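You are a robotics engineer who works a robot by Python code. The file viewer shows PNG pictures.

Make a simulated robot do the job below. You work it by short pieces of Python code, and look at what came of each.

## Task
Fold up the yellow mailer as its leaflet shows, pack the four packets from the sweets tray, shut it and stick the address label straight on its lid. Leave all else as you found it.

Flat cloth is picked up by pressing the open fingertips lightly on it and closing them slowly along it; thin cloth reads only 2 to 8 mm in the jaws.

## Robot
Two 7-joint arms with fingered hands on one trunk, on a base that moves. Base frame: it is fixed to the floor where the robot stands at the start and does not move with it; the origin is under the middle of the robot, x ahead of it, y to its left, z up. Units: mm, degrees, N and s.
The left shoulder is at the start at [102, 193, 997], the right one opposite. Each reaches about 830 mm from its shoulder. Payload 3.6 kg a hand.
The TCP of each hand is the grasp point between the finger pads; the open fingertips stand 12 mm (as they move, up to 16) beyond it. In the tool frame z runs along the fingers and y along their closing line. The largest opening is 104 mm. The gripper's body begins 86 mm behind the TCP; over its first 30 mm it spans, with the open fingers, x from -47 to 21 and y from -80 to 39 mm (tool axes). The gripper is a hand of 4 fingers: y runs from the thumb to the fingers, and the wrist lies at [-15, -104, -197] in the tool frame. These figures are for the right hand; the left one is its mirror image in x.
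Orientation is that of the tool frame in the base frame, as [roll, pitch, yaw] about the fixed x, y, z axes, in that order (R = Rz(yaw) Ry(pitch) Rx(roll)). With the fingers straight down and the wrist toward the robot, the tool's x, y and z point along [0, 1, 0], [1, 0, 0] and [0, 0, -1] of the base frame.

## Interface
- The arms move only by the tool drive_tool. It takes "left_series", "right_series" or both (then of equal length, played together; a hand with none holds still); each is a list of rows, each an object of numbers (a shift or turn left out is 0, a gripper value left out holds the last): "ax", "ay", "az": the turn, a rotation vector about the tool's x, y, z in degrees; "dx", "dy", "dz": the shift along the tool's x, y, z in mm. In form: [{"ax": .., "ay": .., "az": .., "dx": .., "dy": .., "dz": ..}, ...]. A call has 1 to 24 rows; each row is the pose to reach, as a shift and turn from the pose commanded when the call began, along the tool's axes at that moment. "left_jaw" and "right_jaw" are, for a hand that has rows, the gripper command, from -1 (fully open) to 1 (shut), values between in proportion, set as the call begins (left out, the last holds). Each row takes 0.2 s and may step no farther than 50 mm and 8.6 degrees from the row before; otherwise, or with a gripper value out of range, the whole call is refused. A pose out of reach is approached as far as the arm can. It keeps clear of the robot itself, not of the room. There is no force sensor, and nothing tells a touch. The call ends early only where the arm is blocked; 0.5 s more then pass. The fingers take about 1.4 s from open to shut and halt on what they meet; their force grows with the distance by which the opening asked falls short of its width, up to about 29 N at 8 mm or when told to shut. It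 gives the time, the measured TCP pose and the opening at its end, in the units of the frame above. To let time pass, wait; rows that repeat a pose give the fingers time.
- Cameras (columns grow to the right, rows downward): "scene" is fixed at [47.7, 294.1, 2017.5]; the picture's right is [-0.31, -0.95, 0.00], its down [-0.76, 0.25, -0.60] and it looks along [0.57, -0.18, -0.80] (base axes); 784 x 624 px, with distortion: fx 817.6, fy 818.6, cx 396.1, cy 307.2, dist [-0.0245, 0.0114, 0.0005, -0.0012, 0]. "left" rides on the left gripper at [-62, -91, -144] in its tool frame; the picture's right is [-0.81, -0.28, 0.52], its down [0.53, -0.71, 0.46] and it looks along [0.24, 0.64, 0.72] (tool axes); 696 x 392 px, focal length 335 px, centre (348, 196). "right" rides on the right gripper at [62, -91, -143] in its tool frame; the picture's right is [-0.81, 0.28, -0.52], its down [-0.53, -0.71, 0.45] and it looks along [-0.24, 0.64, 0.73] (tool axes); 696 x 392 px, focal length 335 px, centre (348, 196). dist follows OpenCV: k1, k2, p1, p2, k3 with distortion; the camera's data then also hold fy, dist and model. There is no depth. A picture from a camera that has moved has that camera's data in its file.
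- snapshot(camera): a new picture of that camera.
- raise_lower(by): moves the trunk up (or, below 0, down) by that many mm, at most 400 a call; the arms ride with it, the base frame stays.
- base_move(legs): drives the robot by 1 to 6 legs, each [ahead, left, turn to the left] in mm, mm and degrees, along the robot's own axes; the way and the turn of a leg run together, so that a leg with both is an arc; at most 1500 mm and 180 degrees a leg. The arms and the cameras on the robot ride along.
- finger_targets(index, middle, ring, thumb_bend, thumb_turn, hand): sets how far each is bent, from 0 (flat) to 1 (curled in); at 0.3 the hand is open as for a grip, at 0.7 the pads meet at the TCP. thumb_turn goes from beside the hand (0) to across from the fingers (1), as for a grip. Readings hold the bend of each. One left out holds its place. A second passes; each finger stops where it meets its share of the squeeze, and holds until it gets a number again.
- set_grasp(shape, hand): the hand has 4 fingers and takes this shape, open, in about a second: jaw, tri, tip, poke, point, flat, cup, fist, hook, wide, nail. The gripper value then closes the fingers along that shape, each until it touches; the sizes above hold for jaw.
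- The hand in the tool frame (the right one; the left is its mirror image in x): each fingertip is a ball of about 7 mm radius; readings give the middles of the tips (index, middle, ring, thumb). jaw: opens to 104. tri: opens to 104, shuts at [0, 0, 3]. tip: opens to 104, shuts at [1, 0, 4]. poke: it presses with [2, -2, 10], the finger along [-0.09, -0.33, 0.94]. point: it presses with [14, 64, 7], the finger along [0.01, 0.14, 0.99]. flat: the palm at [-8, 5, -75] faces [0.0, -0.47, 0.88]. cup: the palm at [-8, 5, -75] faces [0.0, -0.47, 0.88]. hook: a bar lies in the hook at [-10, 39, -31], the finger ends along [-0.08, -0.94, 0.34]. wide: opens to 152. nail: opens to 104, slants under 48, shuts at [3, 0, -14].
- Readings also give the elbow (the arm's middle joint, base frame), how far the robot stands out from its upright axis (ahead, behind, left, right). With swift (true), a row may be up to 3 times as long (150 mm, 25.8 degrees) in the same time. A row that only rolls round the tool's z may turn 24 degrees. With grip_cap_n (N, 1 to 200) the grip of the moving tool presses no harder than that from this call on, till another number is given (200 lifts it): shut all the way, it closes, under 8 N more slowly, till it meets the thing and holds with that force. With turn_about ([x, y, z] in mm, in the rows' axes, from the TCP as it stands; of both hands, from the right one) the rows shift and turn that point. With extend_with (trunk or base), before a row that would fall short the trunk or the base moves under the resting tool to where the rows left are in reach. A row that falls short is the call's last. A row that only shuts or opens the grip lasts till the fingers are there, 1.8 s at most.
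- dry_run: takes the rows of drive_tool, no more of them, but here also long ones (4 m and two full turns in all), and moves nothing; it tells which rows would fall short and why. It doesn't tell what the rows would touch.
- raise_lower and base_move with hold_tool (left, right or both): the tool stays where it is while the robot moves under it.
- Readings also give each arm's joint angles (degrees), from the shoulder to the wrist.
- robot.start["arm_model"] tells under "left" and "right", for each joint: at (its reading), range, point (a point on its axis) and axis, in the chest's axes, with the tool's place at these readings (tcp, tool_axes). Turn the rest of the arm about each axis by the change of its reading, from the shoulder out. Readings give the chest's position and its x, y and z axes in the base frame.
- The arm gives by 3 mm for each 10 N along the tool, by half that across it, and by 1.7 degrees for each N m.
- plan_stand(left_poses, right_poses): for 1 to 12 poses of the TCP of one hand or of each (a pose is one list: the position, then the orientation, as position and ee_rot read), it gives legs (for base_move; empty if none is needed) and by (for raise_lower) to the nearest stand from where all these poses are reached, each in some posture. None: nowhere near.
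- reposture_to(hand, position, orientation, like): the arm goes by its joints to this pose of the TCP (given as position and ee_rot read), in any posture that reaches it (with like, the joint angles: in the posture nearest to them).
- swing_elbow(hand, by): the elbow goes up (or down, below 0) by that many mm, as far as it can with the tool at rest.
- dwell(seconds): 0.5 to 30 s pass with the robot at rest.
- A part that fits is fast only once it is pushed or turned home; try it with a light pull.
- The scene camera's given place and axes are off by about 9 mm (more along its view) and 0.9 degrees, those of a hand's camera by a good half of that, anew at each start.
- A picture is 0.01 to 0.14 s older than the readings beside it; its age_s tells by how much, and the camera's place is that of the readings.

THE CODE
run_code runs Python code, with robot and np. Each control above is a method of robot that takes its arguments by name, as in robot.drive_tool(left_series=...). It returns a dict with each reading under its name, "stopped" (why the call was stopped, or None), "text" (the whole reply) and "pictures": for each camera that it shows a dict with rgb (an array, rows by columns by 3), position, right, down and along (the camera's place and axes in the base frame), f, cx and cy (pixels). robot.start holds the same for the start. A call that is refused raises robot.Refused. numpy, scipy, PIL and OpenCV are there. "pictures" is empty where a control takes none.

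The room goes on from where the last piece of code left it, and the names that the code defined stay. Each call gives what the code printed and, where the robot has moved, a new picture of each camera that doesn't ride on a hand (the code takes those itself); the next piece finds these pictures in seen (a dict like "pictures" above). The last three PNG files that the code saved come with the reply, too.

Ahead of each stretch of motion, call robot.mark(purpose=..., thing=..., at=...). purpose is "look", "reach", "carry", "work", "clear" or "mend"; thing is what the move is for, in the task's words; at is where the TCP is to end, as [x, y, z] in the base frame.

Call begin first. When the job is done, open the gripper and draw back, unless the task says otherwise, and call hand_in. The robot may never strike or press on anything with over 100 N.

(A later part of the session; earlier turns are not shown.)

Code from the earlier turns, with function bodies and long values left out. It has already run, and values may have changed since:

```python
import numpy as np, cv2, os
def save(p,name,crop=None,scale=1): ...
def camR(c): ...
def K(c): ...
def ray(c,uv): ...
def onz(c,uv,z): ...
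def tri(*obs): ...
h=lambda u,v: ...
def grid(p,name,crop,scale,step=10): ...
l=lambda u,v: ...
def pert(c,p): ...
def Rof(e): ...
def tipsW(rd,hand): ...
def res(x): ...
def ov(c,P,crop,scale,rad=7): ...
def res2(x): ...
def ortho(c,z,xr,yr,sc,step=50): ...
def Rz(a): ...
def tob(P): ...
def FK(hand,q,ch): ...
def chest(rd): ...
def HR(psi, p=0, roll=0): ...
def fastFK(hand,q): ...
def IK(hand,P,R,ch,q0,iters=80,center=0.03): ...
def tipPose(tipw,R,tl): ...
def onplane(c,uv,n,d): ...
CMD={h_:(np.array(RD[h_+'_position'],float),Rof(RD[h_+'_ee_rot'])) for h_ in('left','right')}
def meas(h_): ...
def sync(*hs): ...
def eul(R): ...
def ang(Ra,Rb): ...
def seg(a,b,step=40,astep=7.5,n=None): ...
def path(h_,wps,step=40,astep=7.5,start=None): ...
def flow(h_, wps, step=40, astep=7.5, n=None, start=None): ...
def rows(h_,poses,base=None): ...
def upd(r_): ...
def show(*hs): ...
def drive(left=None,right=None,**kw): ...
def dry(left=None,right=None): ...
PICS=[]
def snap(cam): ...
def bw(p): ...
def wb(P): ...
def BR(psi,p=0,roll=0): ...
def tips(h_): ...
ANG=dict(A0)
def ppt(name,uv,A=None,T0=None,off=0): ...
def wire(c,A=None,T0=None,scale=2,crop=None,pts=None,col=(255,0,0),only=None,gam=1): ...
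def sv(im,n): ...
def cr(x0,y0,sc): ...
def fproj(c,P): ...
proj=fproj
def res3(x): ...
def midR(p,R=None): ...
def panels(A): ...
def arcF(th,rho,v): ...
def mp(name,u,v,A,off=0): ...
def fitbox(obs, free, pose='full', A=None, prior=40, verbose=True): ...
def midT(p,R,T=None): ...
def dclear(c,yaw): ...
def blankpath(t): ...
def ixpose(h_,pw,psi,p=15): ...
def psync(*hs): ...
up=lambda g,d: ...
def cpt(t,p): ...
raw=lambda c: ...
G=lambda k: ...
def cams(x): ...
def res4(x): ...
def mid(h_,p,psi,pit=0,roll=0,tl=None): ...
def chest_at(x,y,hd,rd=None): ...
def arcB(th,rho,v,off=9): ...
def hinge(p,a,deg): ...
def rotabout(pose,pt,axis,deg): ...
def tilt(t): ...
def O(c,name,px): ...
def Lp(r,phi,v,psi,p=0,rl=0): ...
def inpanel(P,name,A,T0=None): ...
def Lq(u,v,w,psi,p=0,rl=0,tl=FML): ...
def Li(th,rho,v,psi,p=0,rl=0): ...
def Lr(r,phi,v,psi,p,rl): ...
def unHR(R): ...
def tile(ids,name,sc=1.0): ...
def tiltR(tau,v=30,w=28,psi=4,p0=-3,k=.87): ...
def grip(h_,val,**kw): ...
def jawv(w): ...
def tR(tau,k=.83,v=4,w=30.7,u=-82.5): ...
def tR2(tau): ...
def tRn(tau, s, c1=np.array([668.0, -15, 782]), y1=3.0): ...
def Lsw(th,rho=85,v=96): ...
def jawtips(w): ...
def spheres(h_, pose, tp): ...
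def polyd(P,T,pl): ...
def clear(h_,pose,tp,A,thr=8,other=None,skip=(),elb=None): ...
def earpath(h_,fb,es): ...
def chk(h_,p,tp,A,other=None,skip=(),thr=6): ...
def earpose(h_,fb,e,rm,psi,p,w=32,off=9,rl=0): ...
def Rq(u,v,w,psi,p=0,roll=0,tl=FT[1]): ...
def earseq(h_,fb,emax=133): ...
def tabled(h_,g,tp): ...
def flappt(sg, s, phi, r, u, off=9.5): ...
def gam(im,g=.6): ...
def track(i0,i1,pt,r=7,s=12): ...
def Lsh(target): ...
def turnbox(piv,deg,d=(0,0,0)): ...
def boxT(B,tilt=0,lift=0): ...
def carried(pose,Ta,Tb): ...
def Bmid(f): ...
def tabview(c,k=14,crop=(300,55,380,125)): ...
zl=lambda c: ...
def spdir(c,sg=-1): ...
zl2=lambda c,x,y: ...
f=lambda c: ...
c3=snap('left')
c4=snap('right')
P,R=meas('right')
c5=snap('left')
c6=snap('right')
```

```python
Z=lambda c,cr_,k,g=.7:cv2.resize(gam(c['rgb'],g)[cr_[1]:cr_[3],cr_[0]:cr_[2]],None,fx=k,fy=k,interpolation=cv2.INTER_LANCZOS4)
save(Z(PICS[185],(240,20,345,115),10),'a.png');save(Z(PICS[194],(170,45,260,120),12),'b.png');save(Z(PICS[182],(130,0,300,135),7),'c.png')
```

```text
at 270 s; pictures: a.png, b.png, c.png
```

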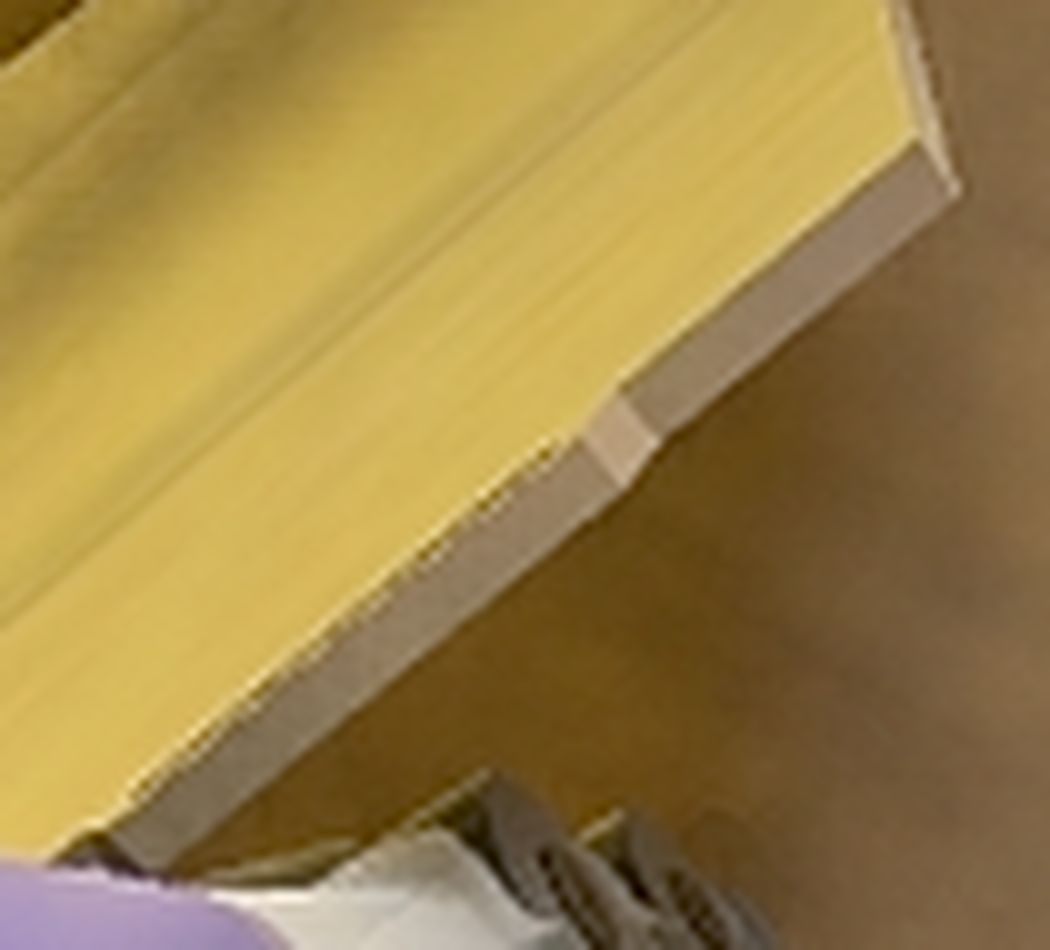

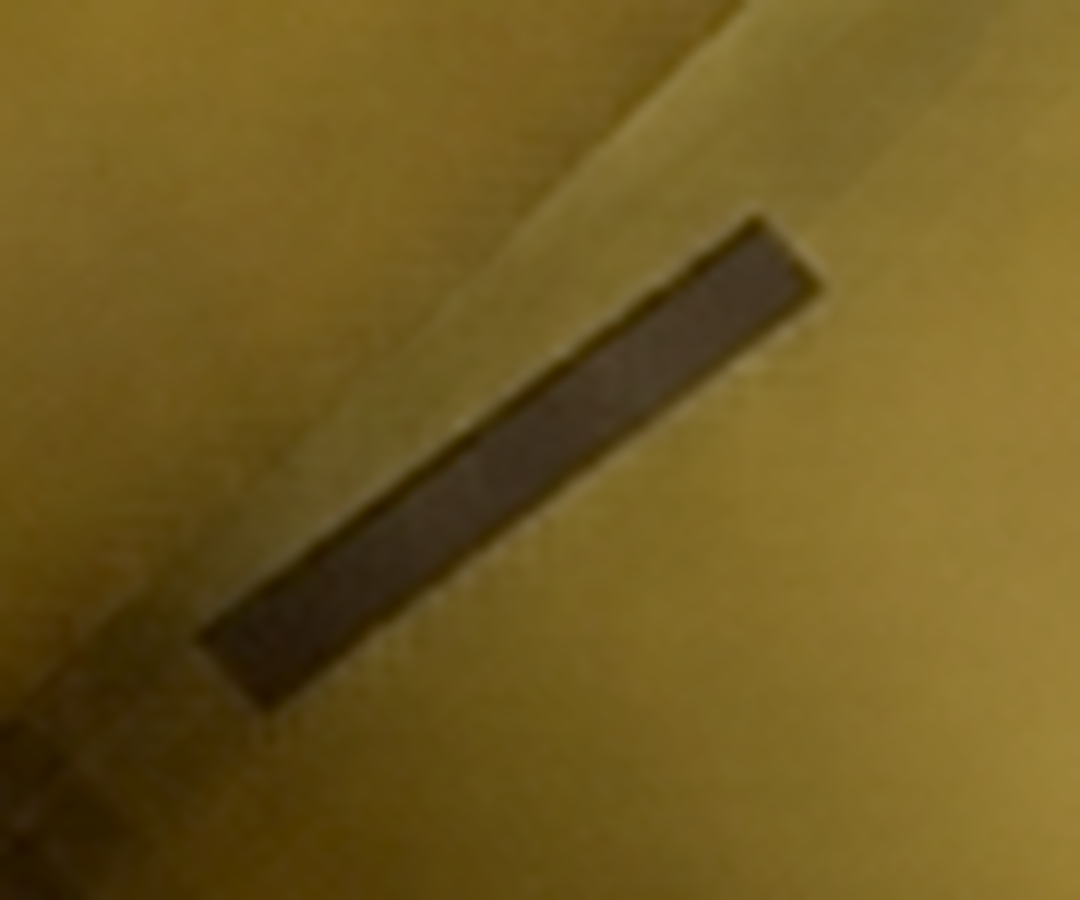

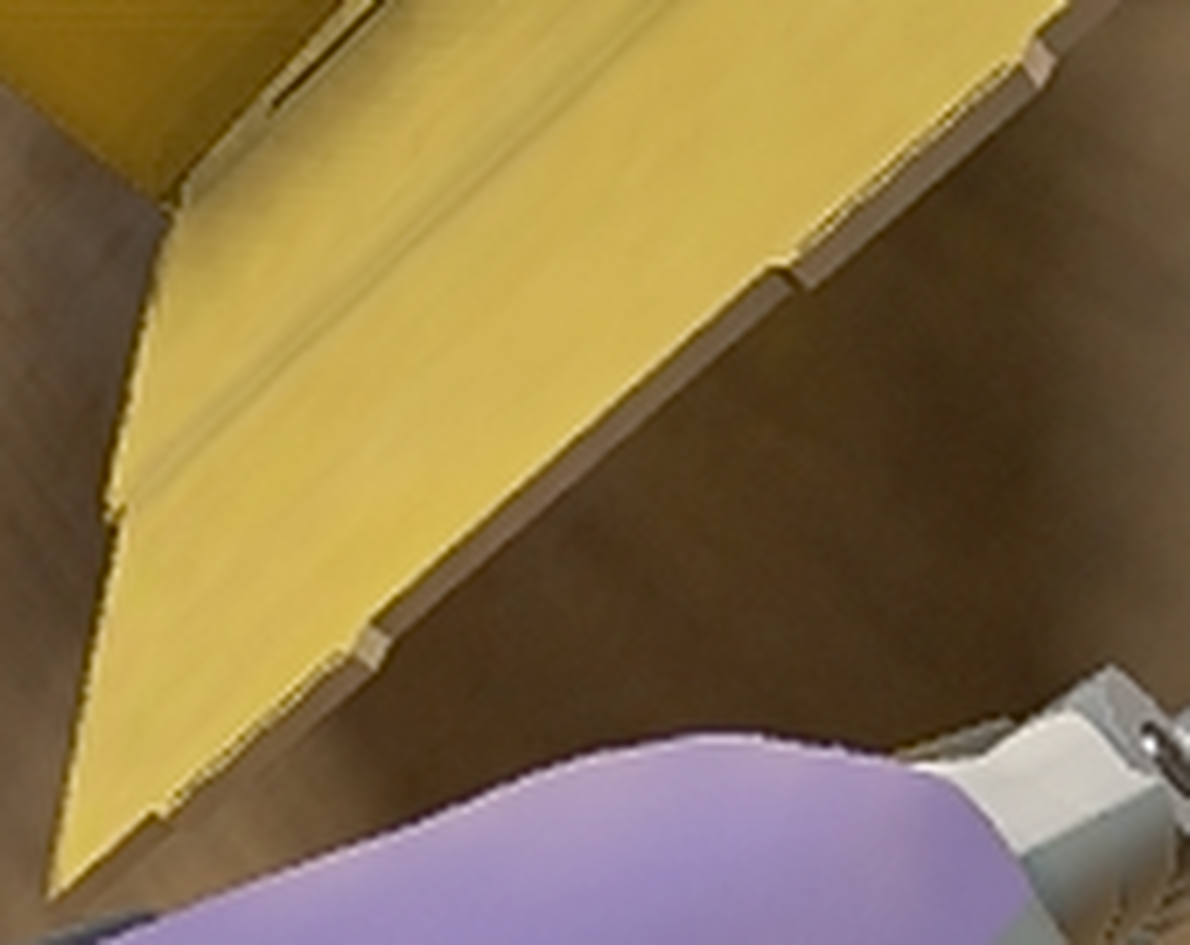

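```python
ids=[i for i,c in enumerate(PICS) if c.get('cam')=='right' and 110<=i<=200]
print([(i,round(PICS[i]['rd']['time'])) for i in ids])
def lab(im,t):
    im=im.copy();cv2.putText(im,t,(5,20),0,.7,(255,255,255),2);return im
T=[lab(gam(PICS[i]['rgb'],.7)[0:260,130:490],str(i)) for i in ids]
while len(T)%4:T.append(T[0]*0)
M=np.vstack([np.hstack(T[i:i+4]) for i in range(0,len(T),4)])
save(M[:1040],'a.png');save(M[1040:],'b.png')
```

```text
[(110, 145), (113, 150), (116, 156), (119, 163), (122, 173), (123, 177), (127, 180), (130, 184), (132, 188), (135, 193), (138, 196), (142, 199), (145, 199), (153, 212), (156, 214), (159, 218), (162, 220), (165, 221), (168, 223), (171, 225), (174, 227), (177, 229), (179, 230), (183, 235), (188, 240), (189, 243), (192, 244), (194, 246), (196, 249), (199, 253)]
at 270 s; pictures: a.png, b.png
```

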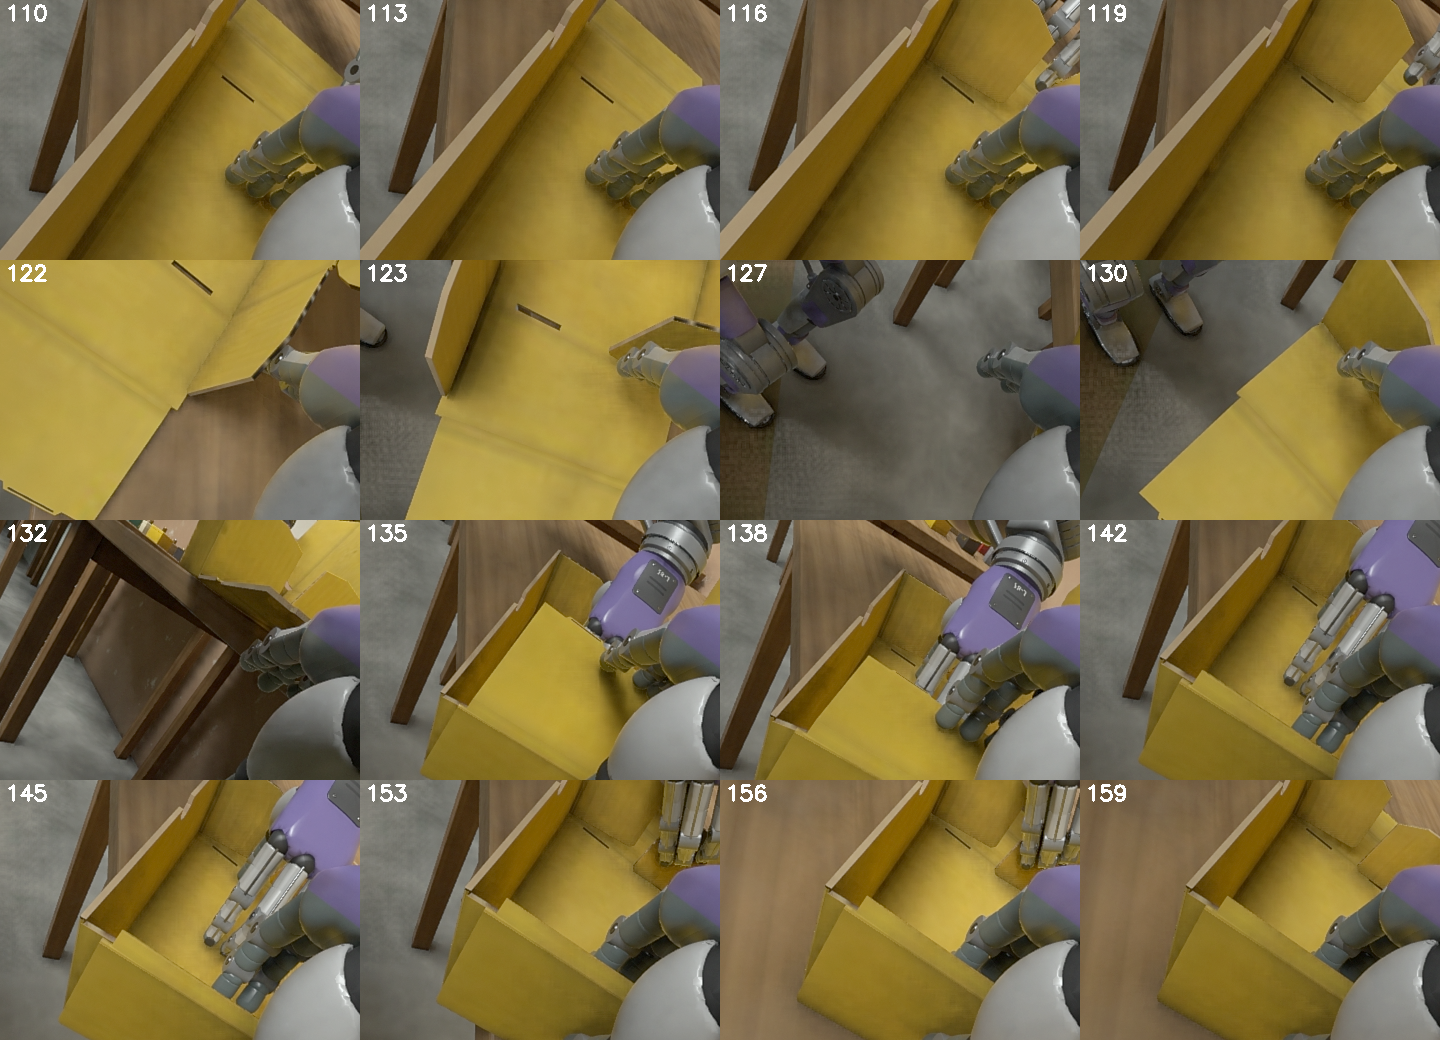

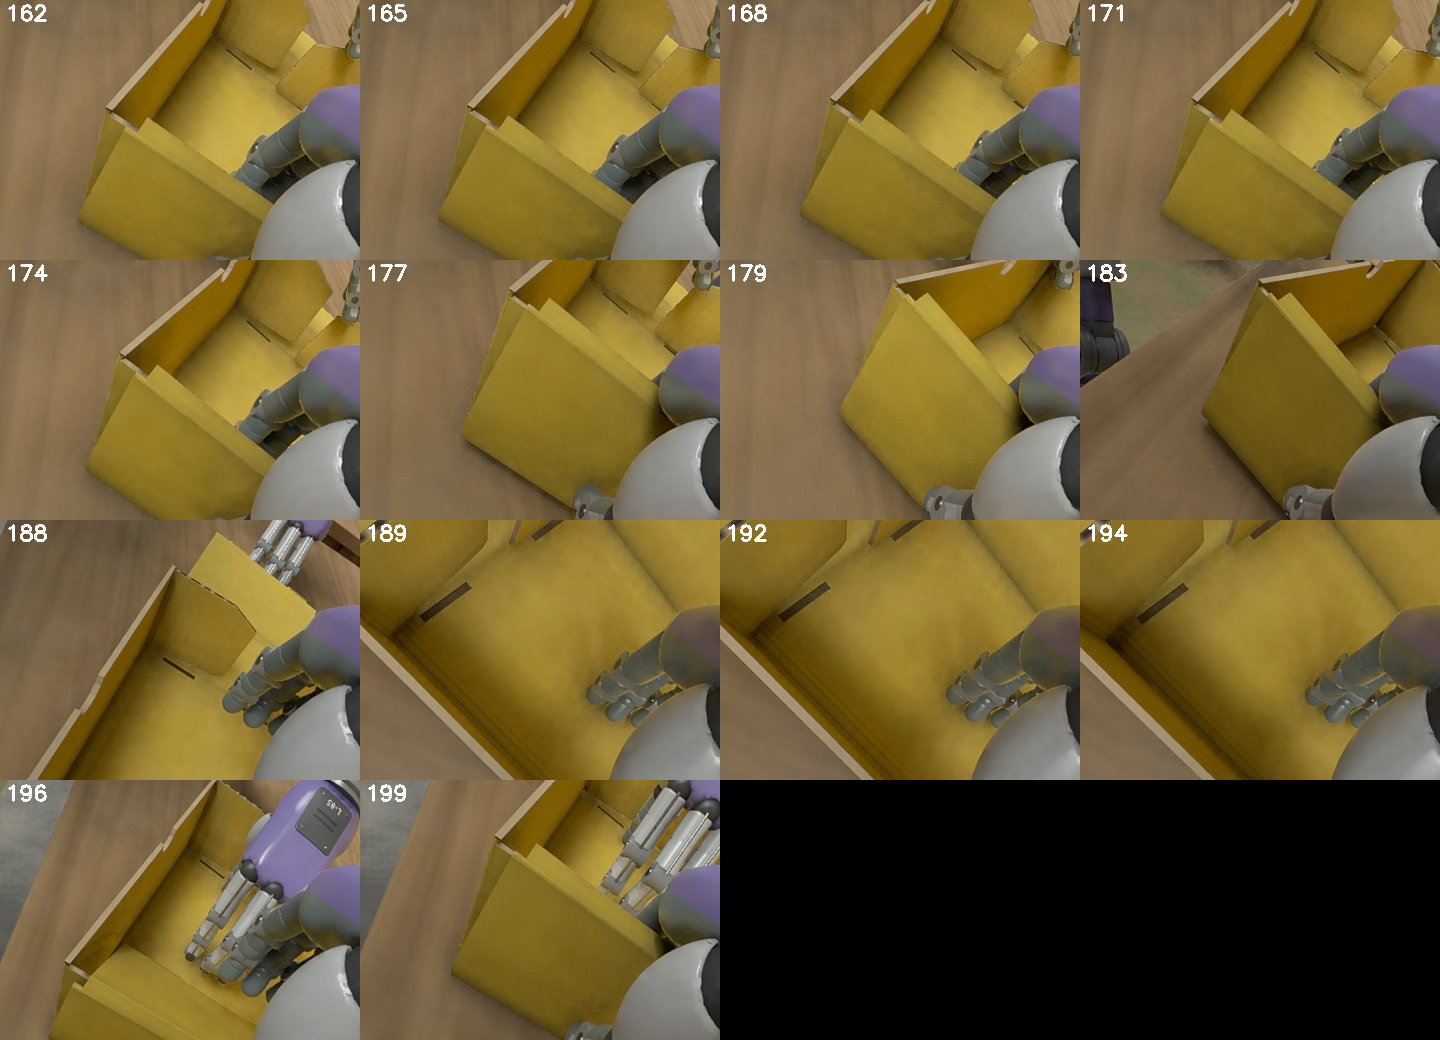

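```python
save(np.hstack([Z(PICS[122],(290,0,360,50),10),Z(PICS[123],(275,30,345,80),10)]),'a.png');save(Z(PICS[122],(90,190,220,290),10),'b.png')
save(np.hstack([Z(PICS[135],(190,140,260,220),7),Z(PICS[138],(165,165,235,245),7),Z(PICS[196],(180,150,250,230),7)]),'c.png')
```

```text
at 270 s; pictures: a.png, b.png, c.png
```

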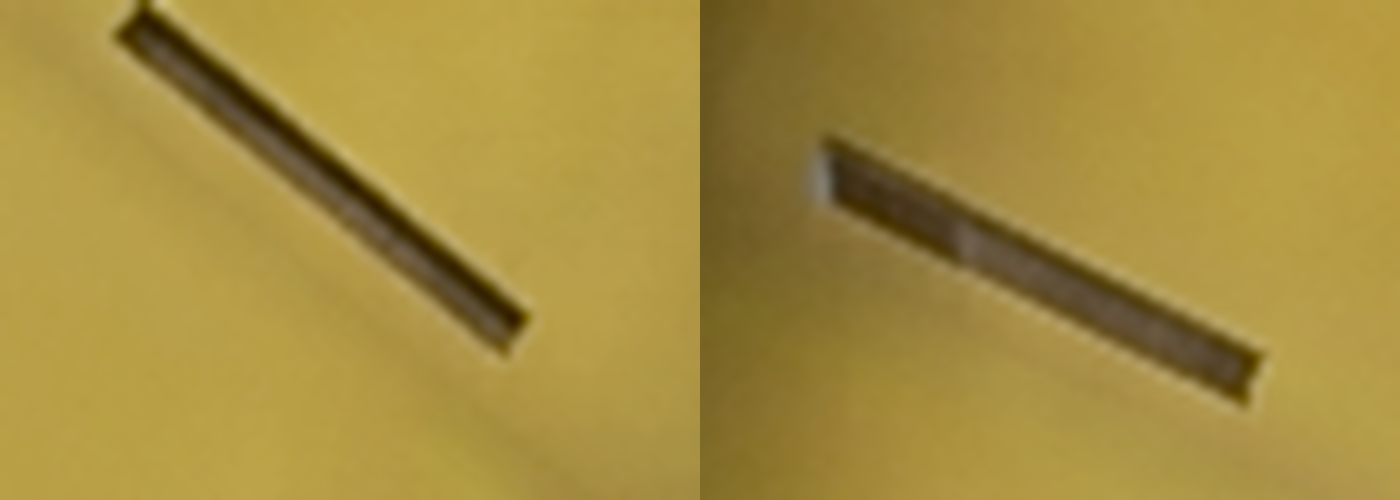

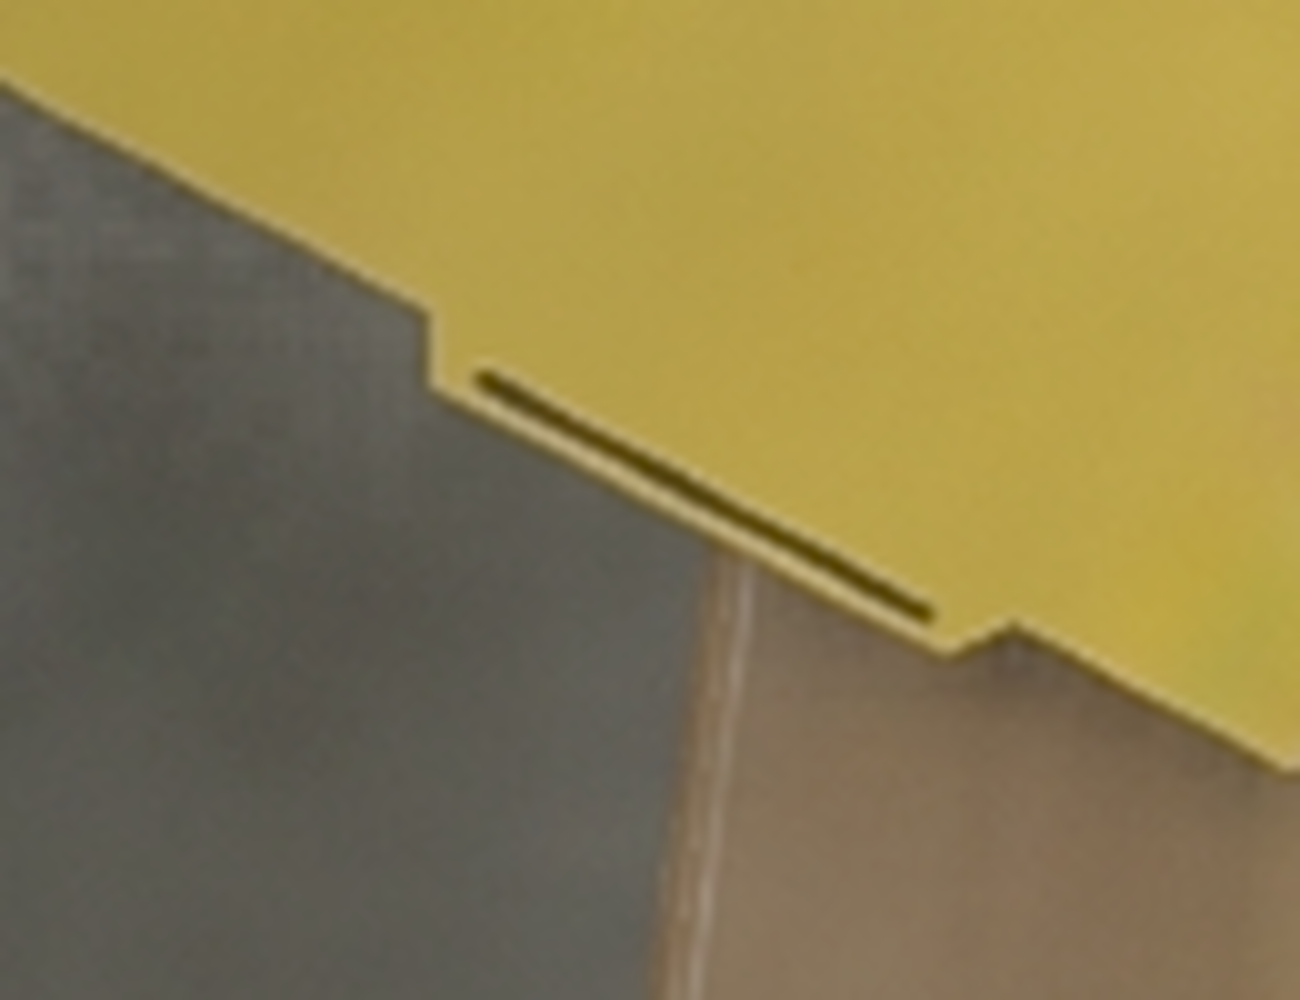

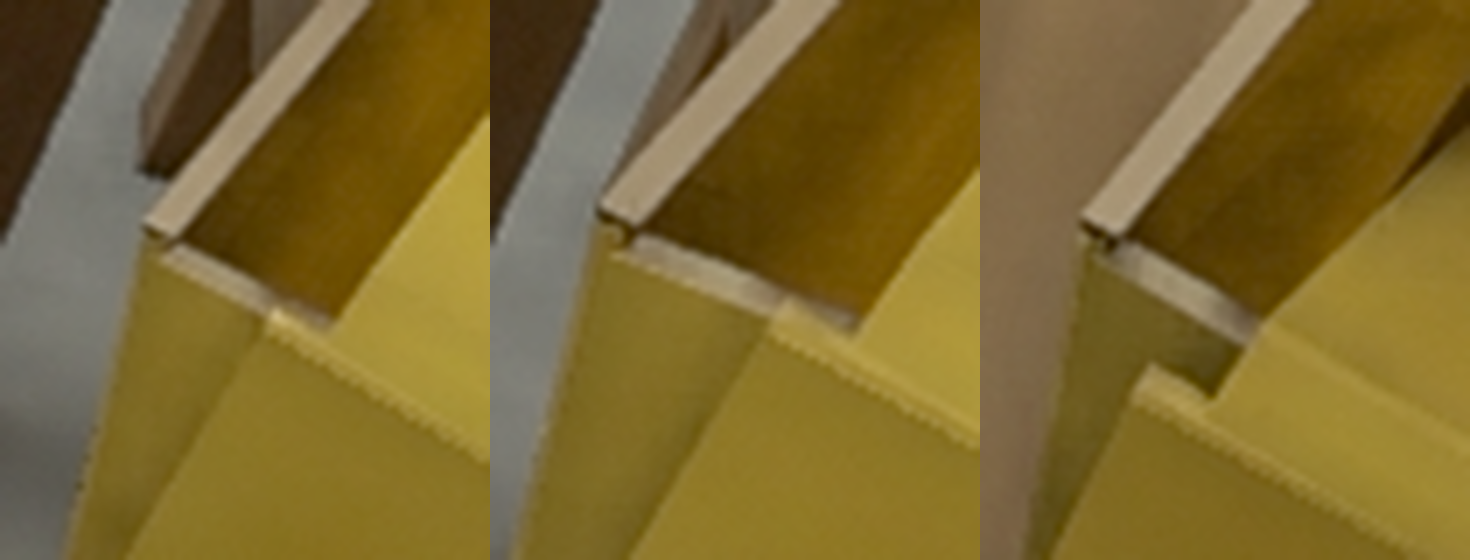

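```python
P,R=meas('right');R=CMD['right'][1];piv=P+R@np.array([12,22,-70.]);off=CMD['right'][0]-P;off[:2]=0
path=[]
for a in (4,8,12,16,20):
    g=rotabout((P,R),piv,R[:,1],-a);path.append((g[0]+off,g[1]))
print(wb(path[-1][0]),unHR(path[-1][1]))
t=dry(right=path)
tpR=(tips('right')-meas('right')[0])@meas('right')[1];tpL=((tips('left')-meas('left')[0])@meas('left')[1])*[-1,1,1]
print(clear('right',(path[-1][0]-off,path[-1][1]),tpR,ANG,other=spheres('left',meas('left'),tpL),skip=('fR','spR','sR','eFR','eBR')))
if 'every row' in t:
    drive(right=path)
    print(np.round(wb(tips('right')),1).tolist());show('right')
    c7=snap('left');c8=snap('right')
    save(np.hstack([f(c5),f(c7)]),'a.png');save(gam(c8['rgb'],.7),'b.png',scale=2)
```

```text
[  12.8 -124.3    6.1] (np.float64(94.4), np.float64(14.0), np.float64(-20.0))
every row is in reach
right fingertips at the last pose, as now bent (base frame): [[775.0, -190.0, 787.0], [791.0, -190.0, 791.0], [805.0, -189.0, 801.0], [781.0, -209.0, 786.0]]
[]
[[7.8, -110.3, 13.6], [23.6, -110.9, 18.0], [37.4, -111.5, 26.6], [10.3, -130.8, 10.2]]
right pos [ 779.5 -200.6  797.1] dev [-0.7  1.5  9. ] rotdev [-0.1  1.2  0.3] w 10.5 q [  91.   30.  -66.   61.  116.  -64. -100.] elbow [ 459. -401.  999.]
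at 272 s; pictures: scene, a.png, b.png
```

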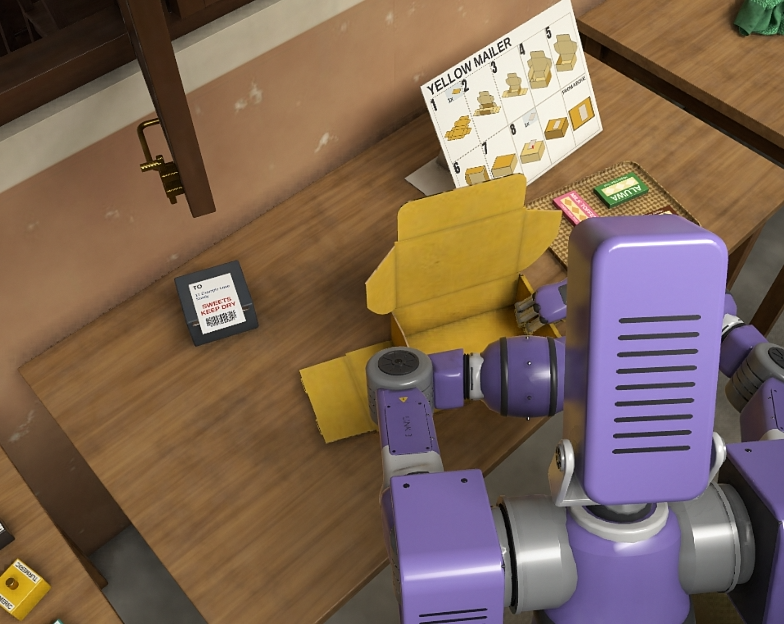

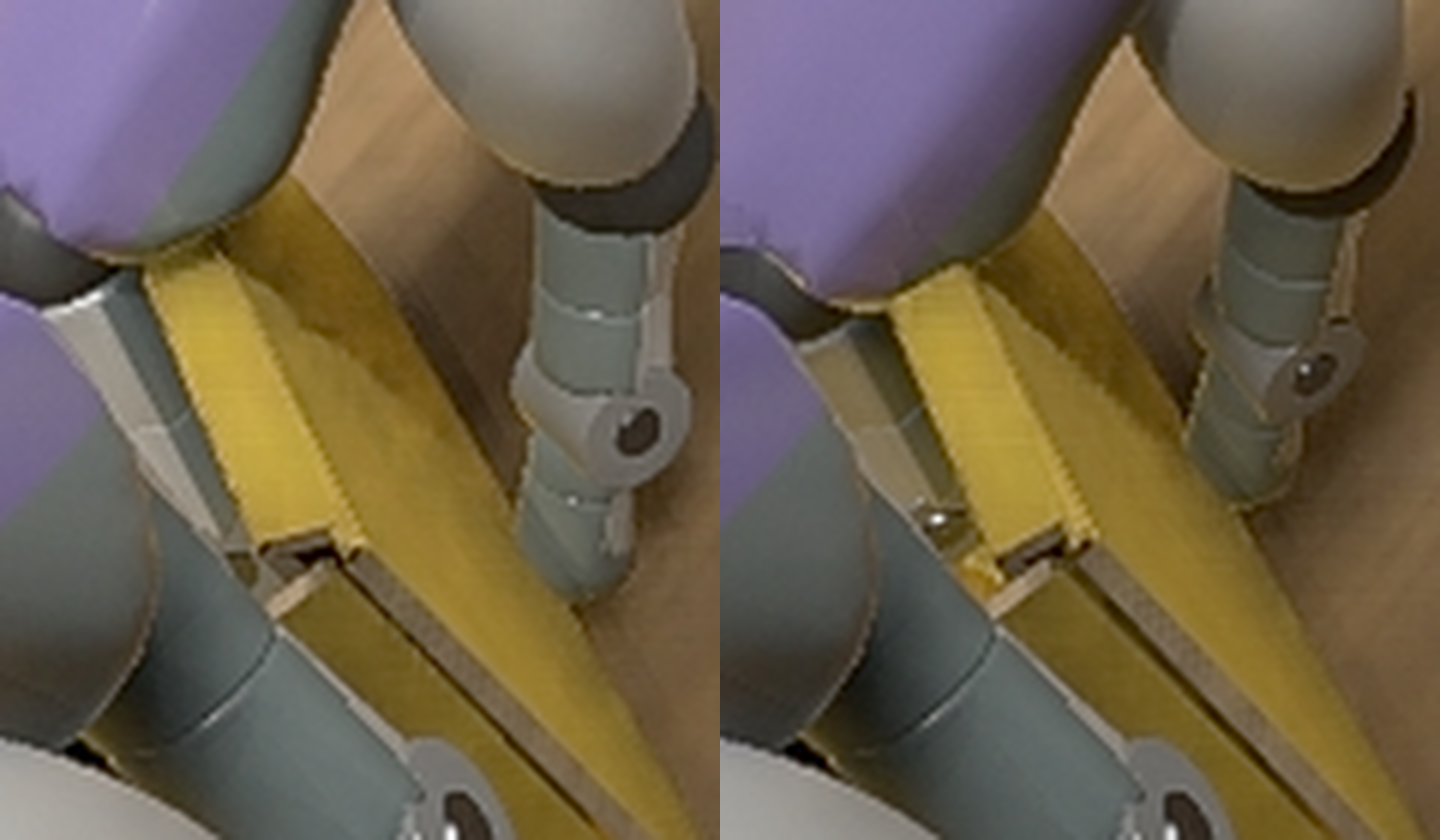

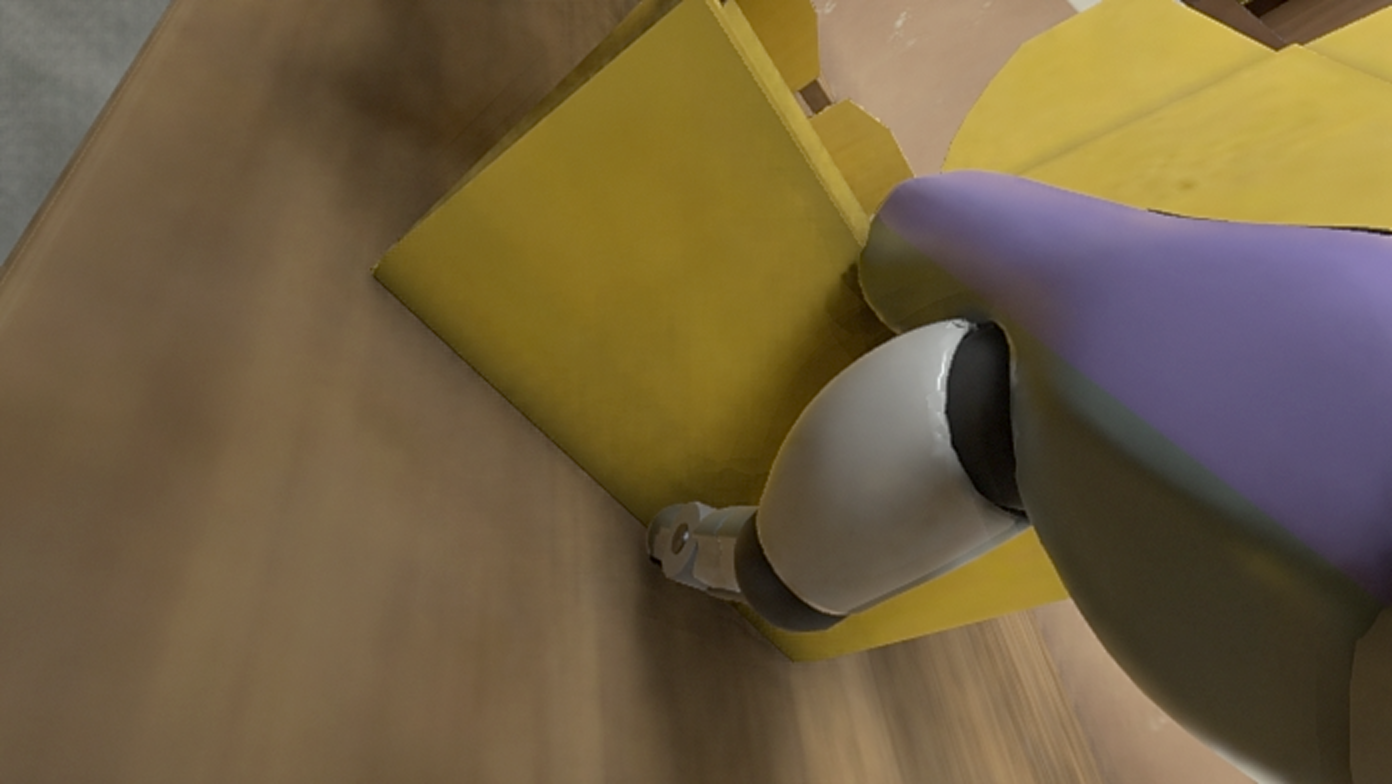

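```python
drive(right=seg(CMD['right'],(CMD['right'][0]+[0,0,-8],CMD['right'][1]),n=3))
print(np.round(wb(tips('right')),1).tolist());show('right')
c9=snap('left')
f2=lambda c:Z(c,(290,125,340,175),14)
save(np.hstack([f2(c7),f2(c9)]),'a.png')
```

```text
[[8.0, -110.1, 13.2], [23.8, -110.7, 17.6], [37.6, -111.3, 26.2], [10.5, -130.6, 9.7]]
right pos [ 779.7 -200.4  796.6] dev [-0.5  1.7 16.5] rotdev [0.1 1.2 0.3] w 10.5 q [  91.   29.  -66.   61.  116.  -64. -100.] elbow [ 461. -400.  998.]
at 272 s; pictures: scene, a.png
```

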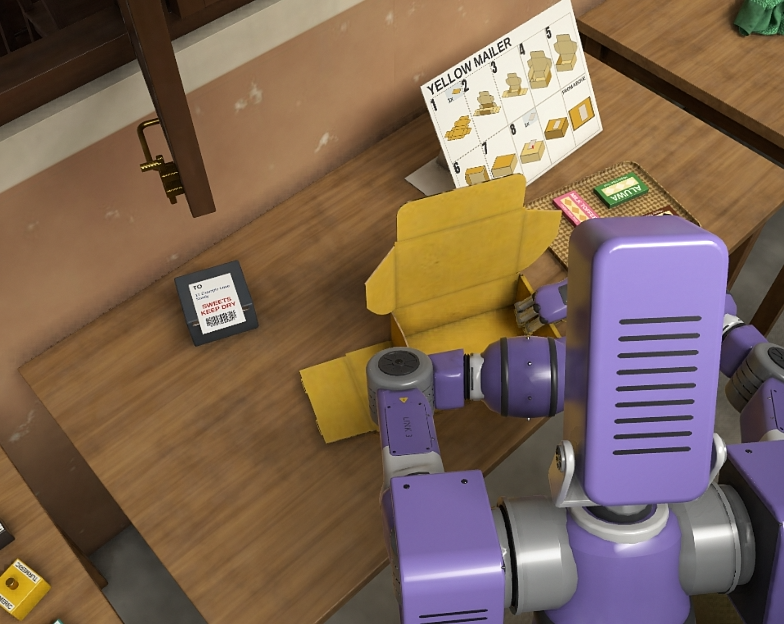

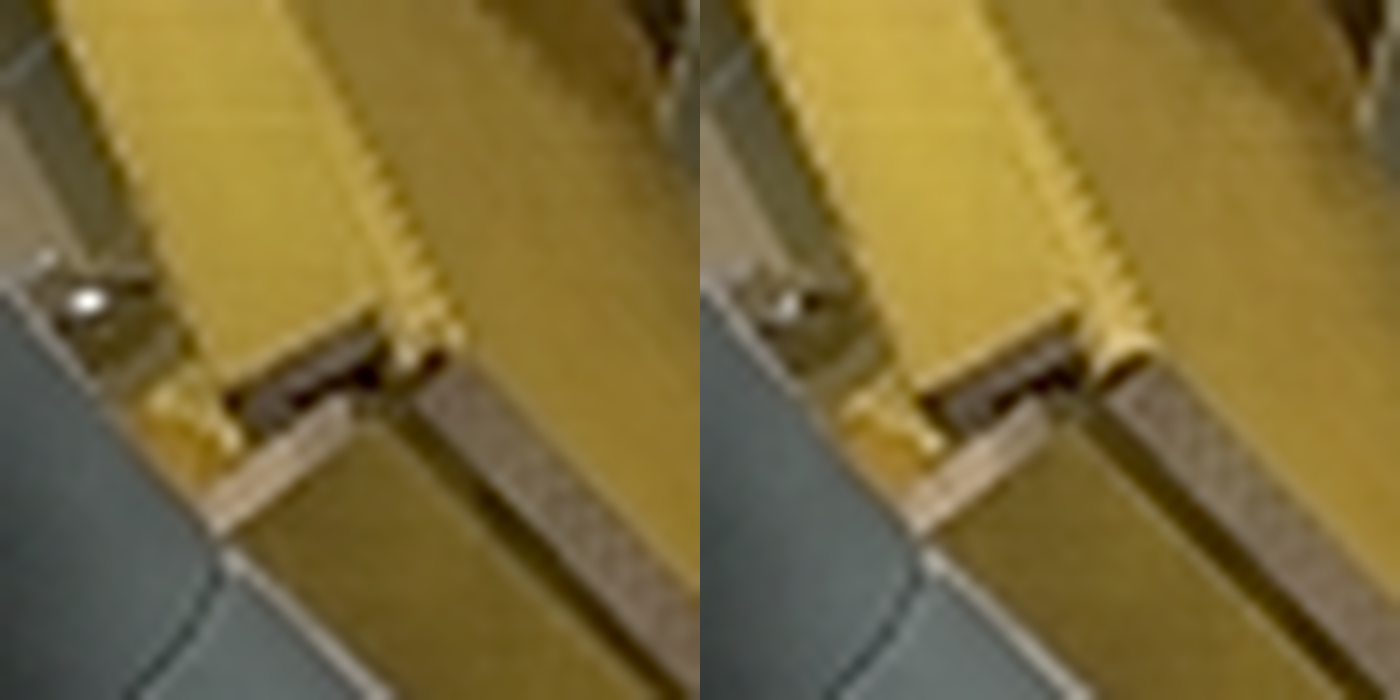

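```python
robot.mark(purpose='look',thing='right front tab and slot of the mailer',at=bw([-12,18,24]).tolist())
psync('left')
pl=flow('left',[(bw([-132,-92,75]),BR(-12,0)),(bw([-125,-50,118]),BR(-35,0)),(bw([-60,12,120]),BR(-75,0)),(bw([-14,18,85]),BR(-90,0)),(bw([-12,18,24]),BR(-90,0))])
tpR=(tips('right')-meas('right')[0])@meas('right')[1]
chk('left',pl,tpL,ANG,other=spheres('right',meas('right'),tpR));print(len(pl))
pr=seg(CMD['right'],(CMD['right'][0]+[0,0,5.5],CMD['right'][1]),n=3)
t=dry(left=pl)
```

```text
13
every row is in reach
left fingertips at the last pose, as now bent (base frame): [[739.0, -63.0, 803.0], [755.0, -63.0, 803.0], [774.0, -65.0, 805.0], [747.0, -74.0, 808.0]]
at 273 s; pictures: scene
```

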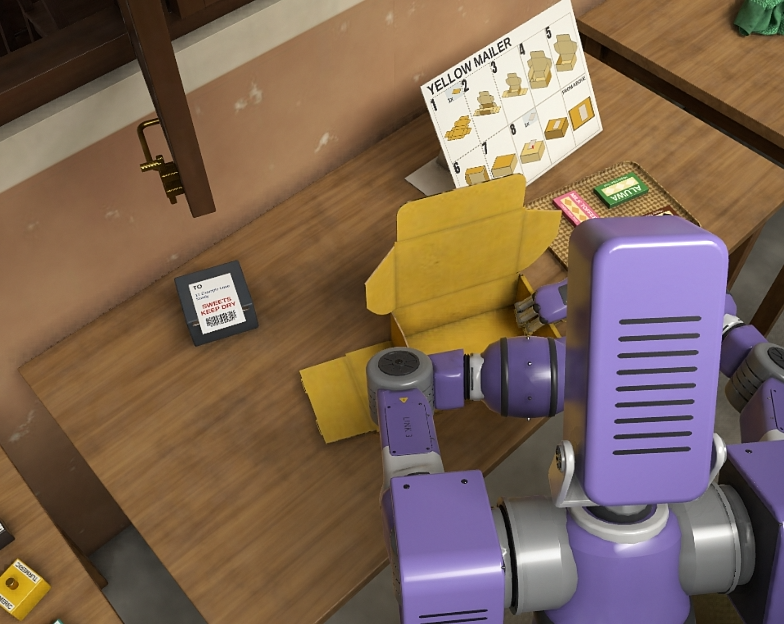

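```python
drive(left=pl,right=pr);show()
c10=snap('left')
save(gam(c10['rgb'],.7),'a.png',scale=2)
px=proj(c10,bw([-42.6,-119.5,0]))[0];print(px);x,y=px.astype(int)
save(tabview(c10,k=12,crop=(x-45,y-35,x+45,y+35)),'b.png')
```

```text
left pos [746.5 -66.4 804.3] dev [ 1.9 -4.2 -1.7] rotdev [ 0.2 -0.1 -0.4] w 0.0 q [ 99.  40. -82.  92.  91. -50. -29.] elbow [ 602.  281. 1041.]
right pos [ 780.  -200.9  796.7] dev [-0.2  1.2 11.1] rotdev [0.  1.2 0.3] w 10.5 q [  90.   29.  -66.   61.  116.  -64. -100.] elbow [ 461. -395.  998.]
[352.5 116. ]
at 277 s; pictures: scene, a.png, b.png
```

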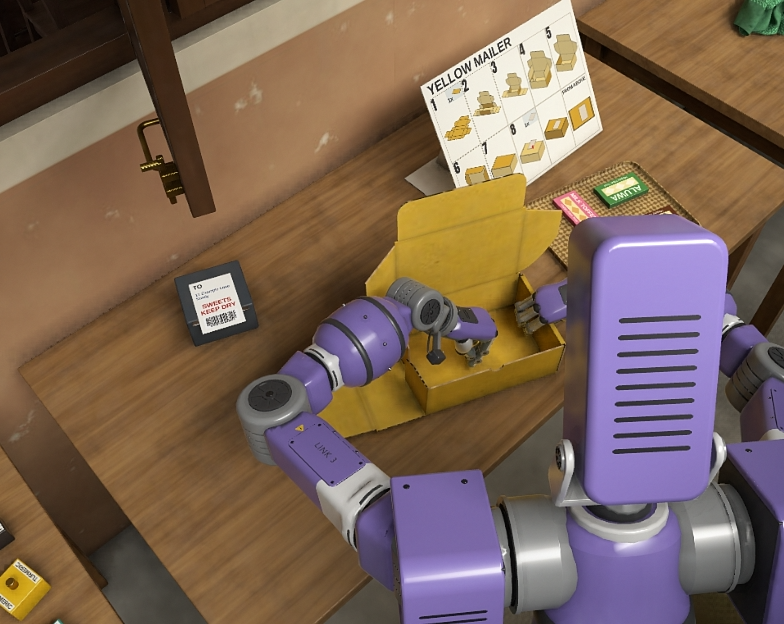

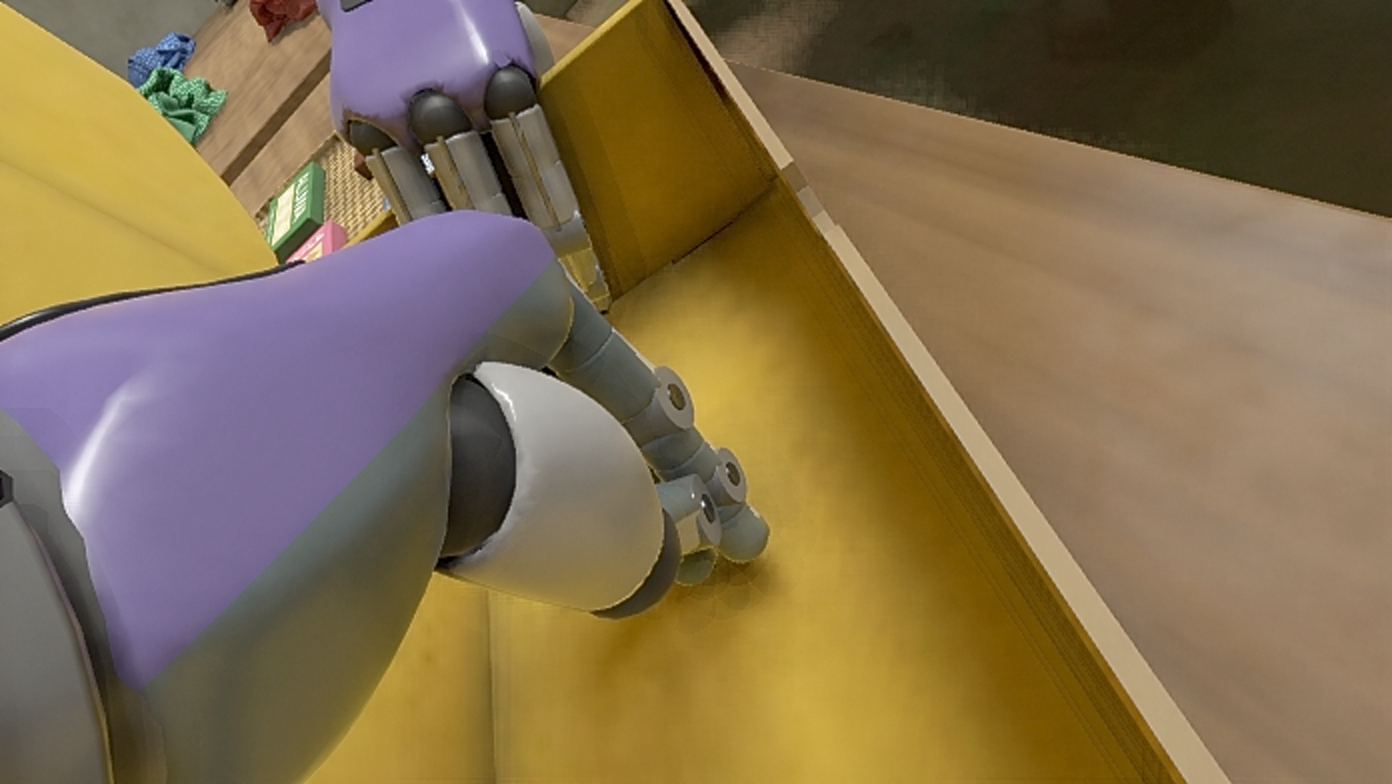

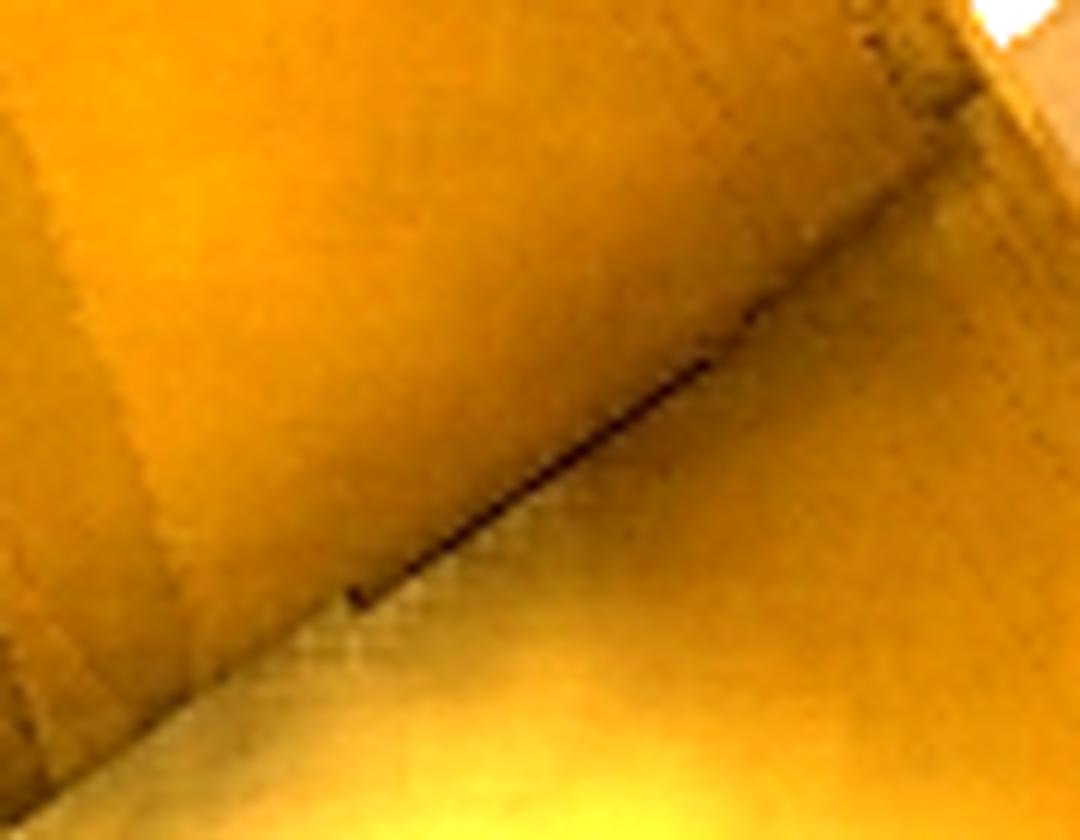

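```python
robot.mark(purpose='clear',thing='right side wall of the mailer',at=bw([-10,-122,30]).tolist())
grip('right',jawv(32));print(np.round(wb(tips('right')),1).tolist());show('right')
c11=snap('left')
drive(right=seg(CMD['right'],(CMD['right'][0]+[0,0,22],CMD['right'][1]),n=5));show('right')
c12=snap('left')
save(np.hstack([tabview(c,k=8,crop=(x-45,y-45,x+45,y+45)) for c in(c11,c12)]),'b.png');save(gam(c12['rgb'],.7),'a.png',scale=2)
```

```text
grip right 37.8 t 278.0
[[10.3, -91.2, 16.8], [25.2, -99.4, 20.6], [39.1, -100.5, 29.7], [14.7, -142.1, 8.2]]
right pos [ 780.9 -199.9  796.8] dev [ 0.7  2.2 11.2] rotdev [-0.1  0.7  0.3] w 37.8 q [  90.   29.  -66.   61.  116.  -63. -100.] elbow [ 459. -397.  998.]
right pos [ 780.8 -203.6  808.2] dev [ 0.6 -1.5  0.6] rotdev [-0.1 -0.   0.2] w 34.8 q [ 90.  31. -65.  64. 115. -63. -99.] elbow [ 458. -406. 1002.]
at 280 s; pictures: scene, b.png, a.png
```

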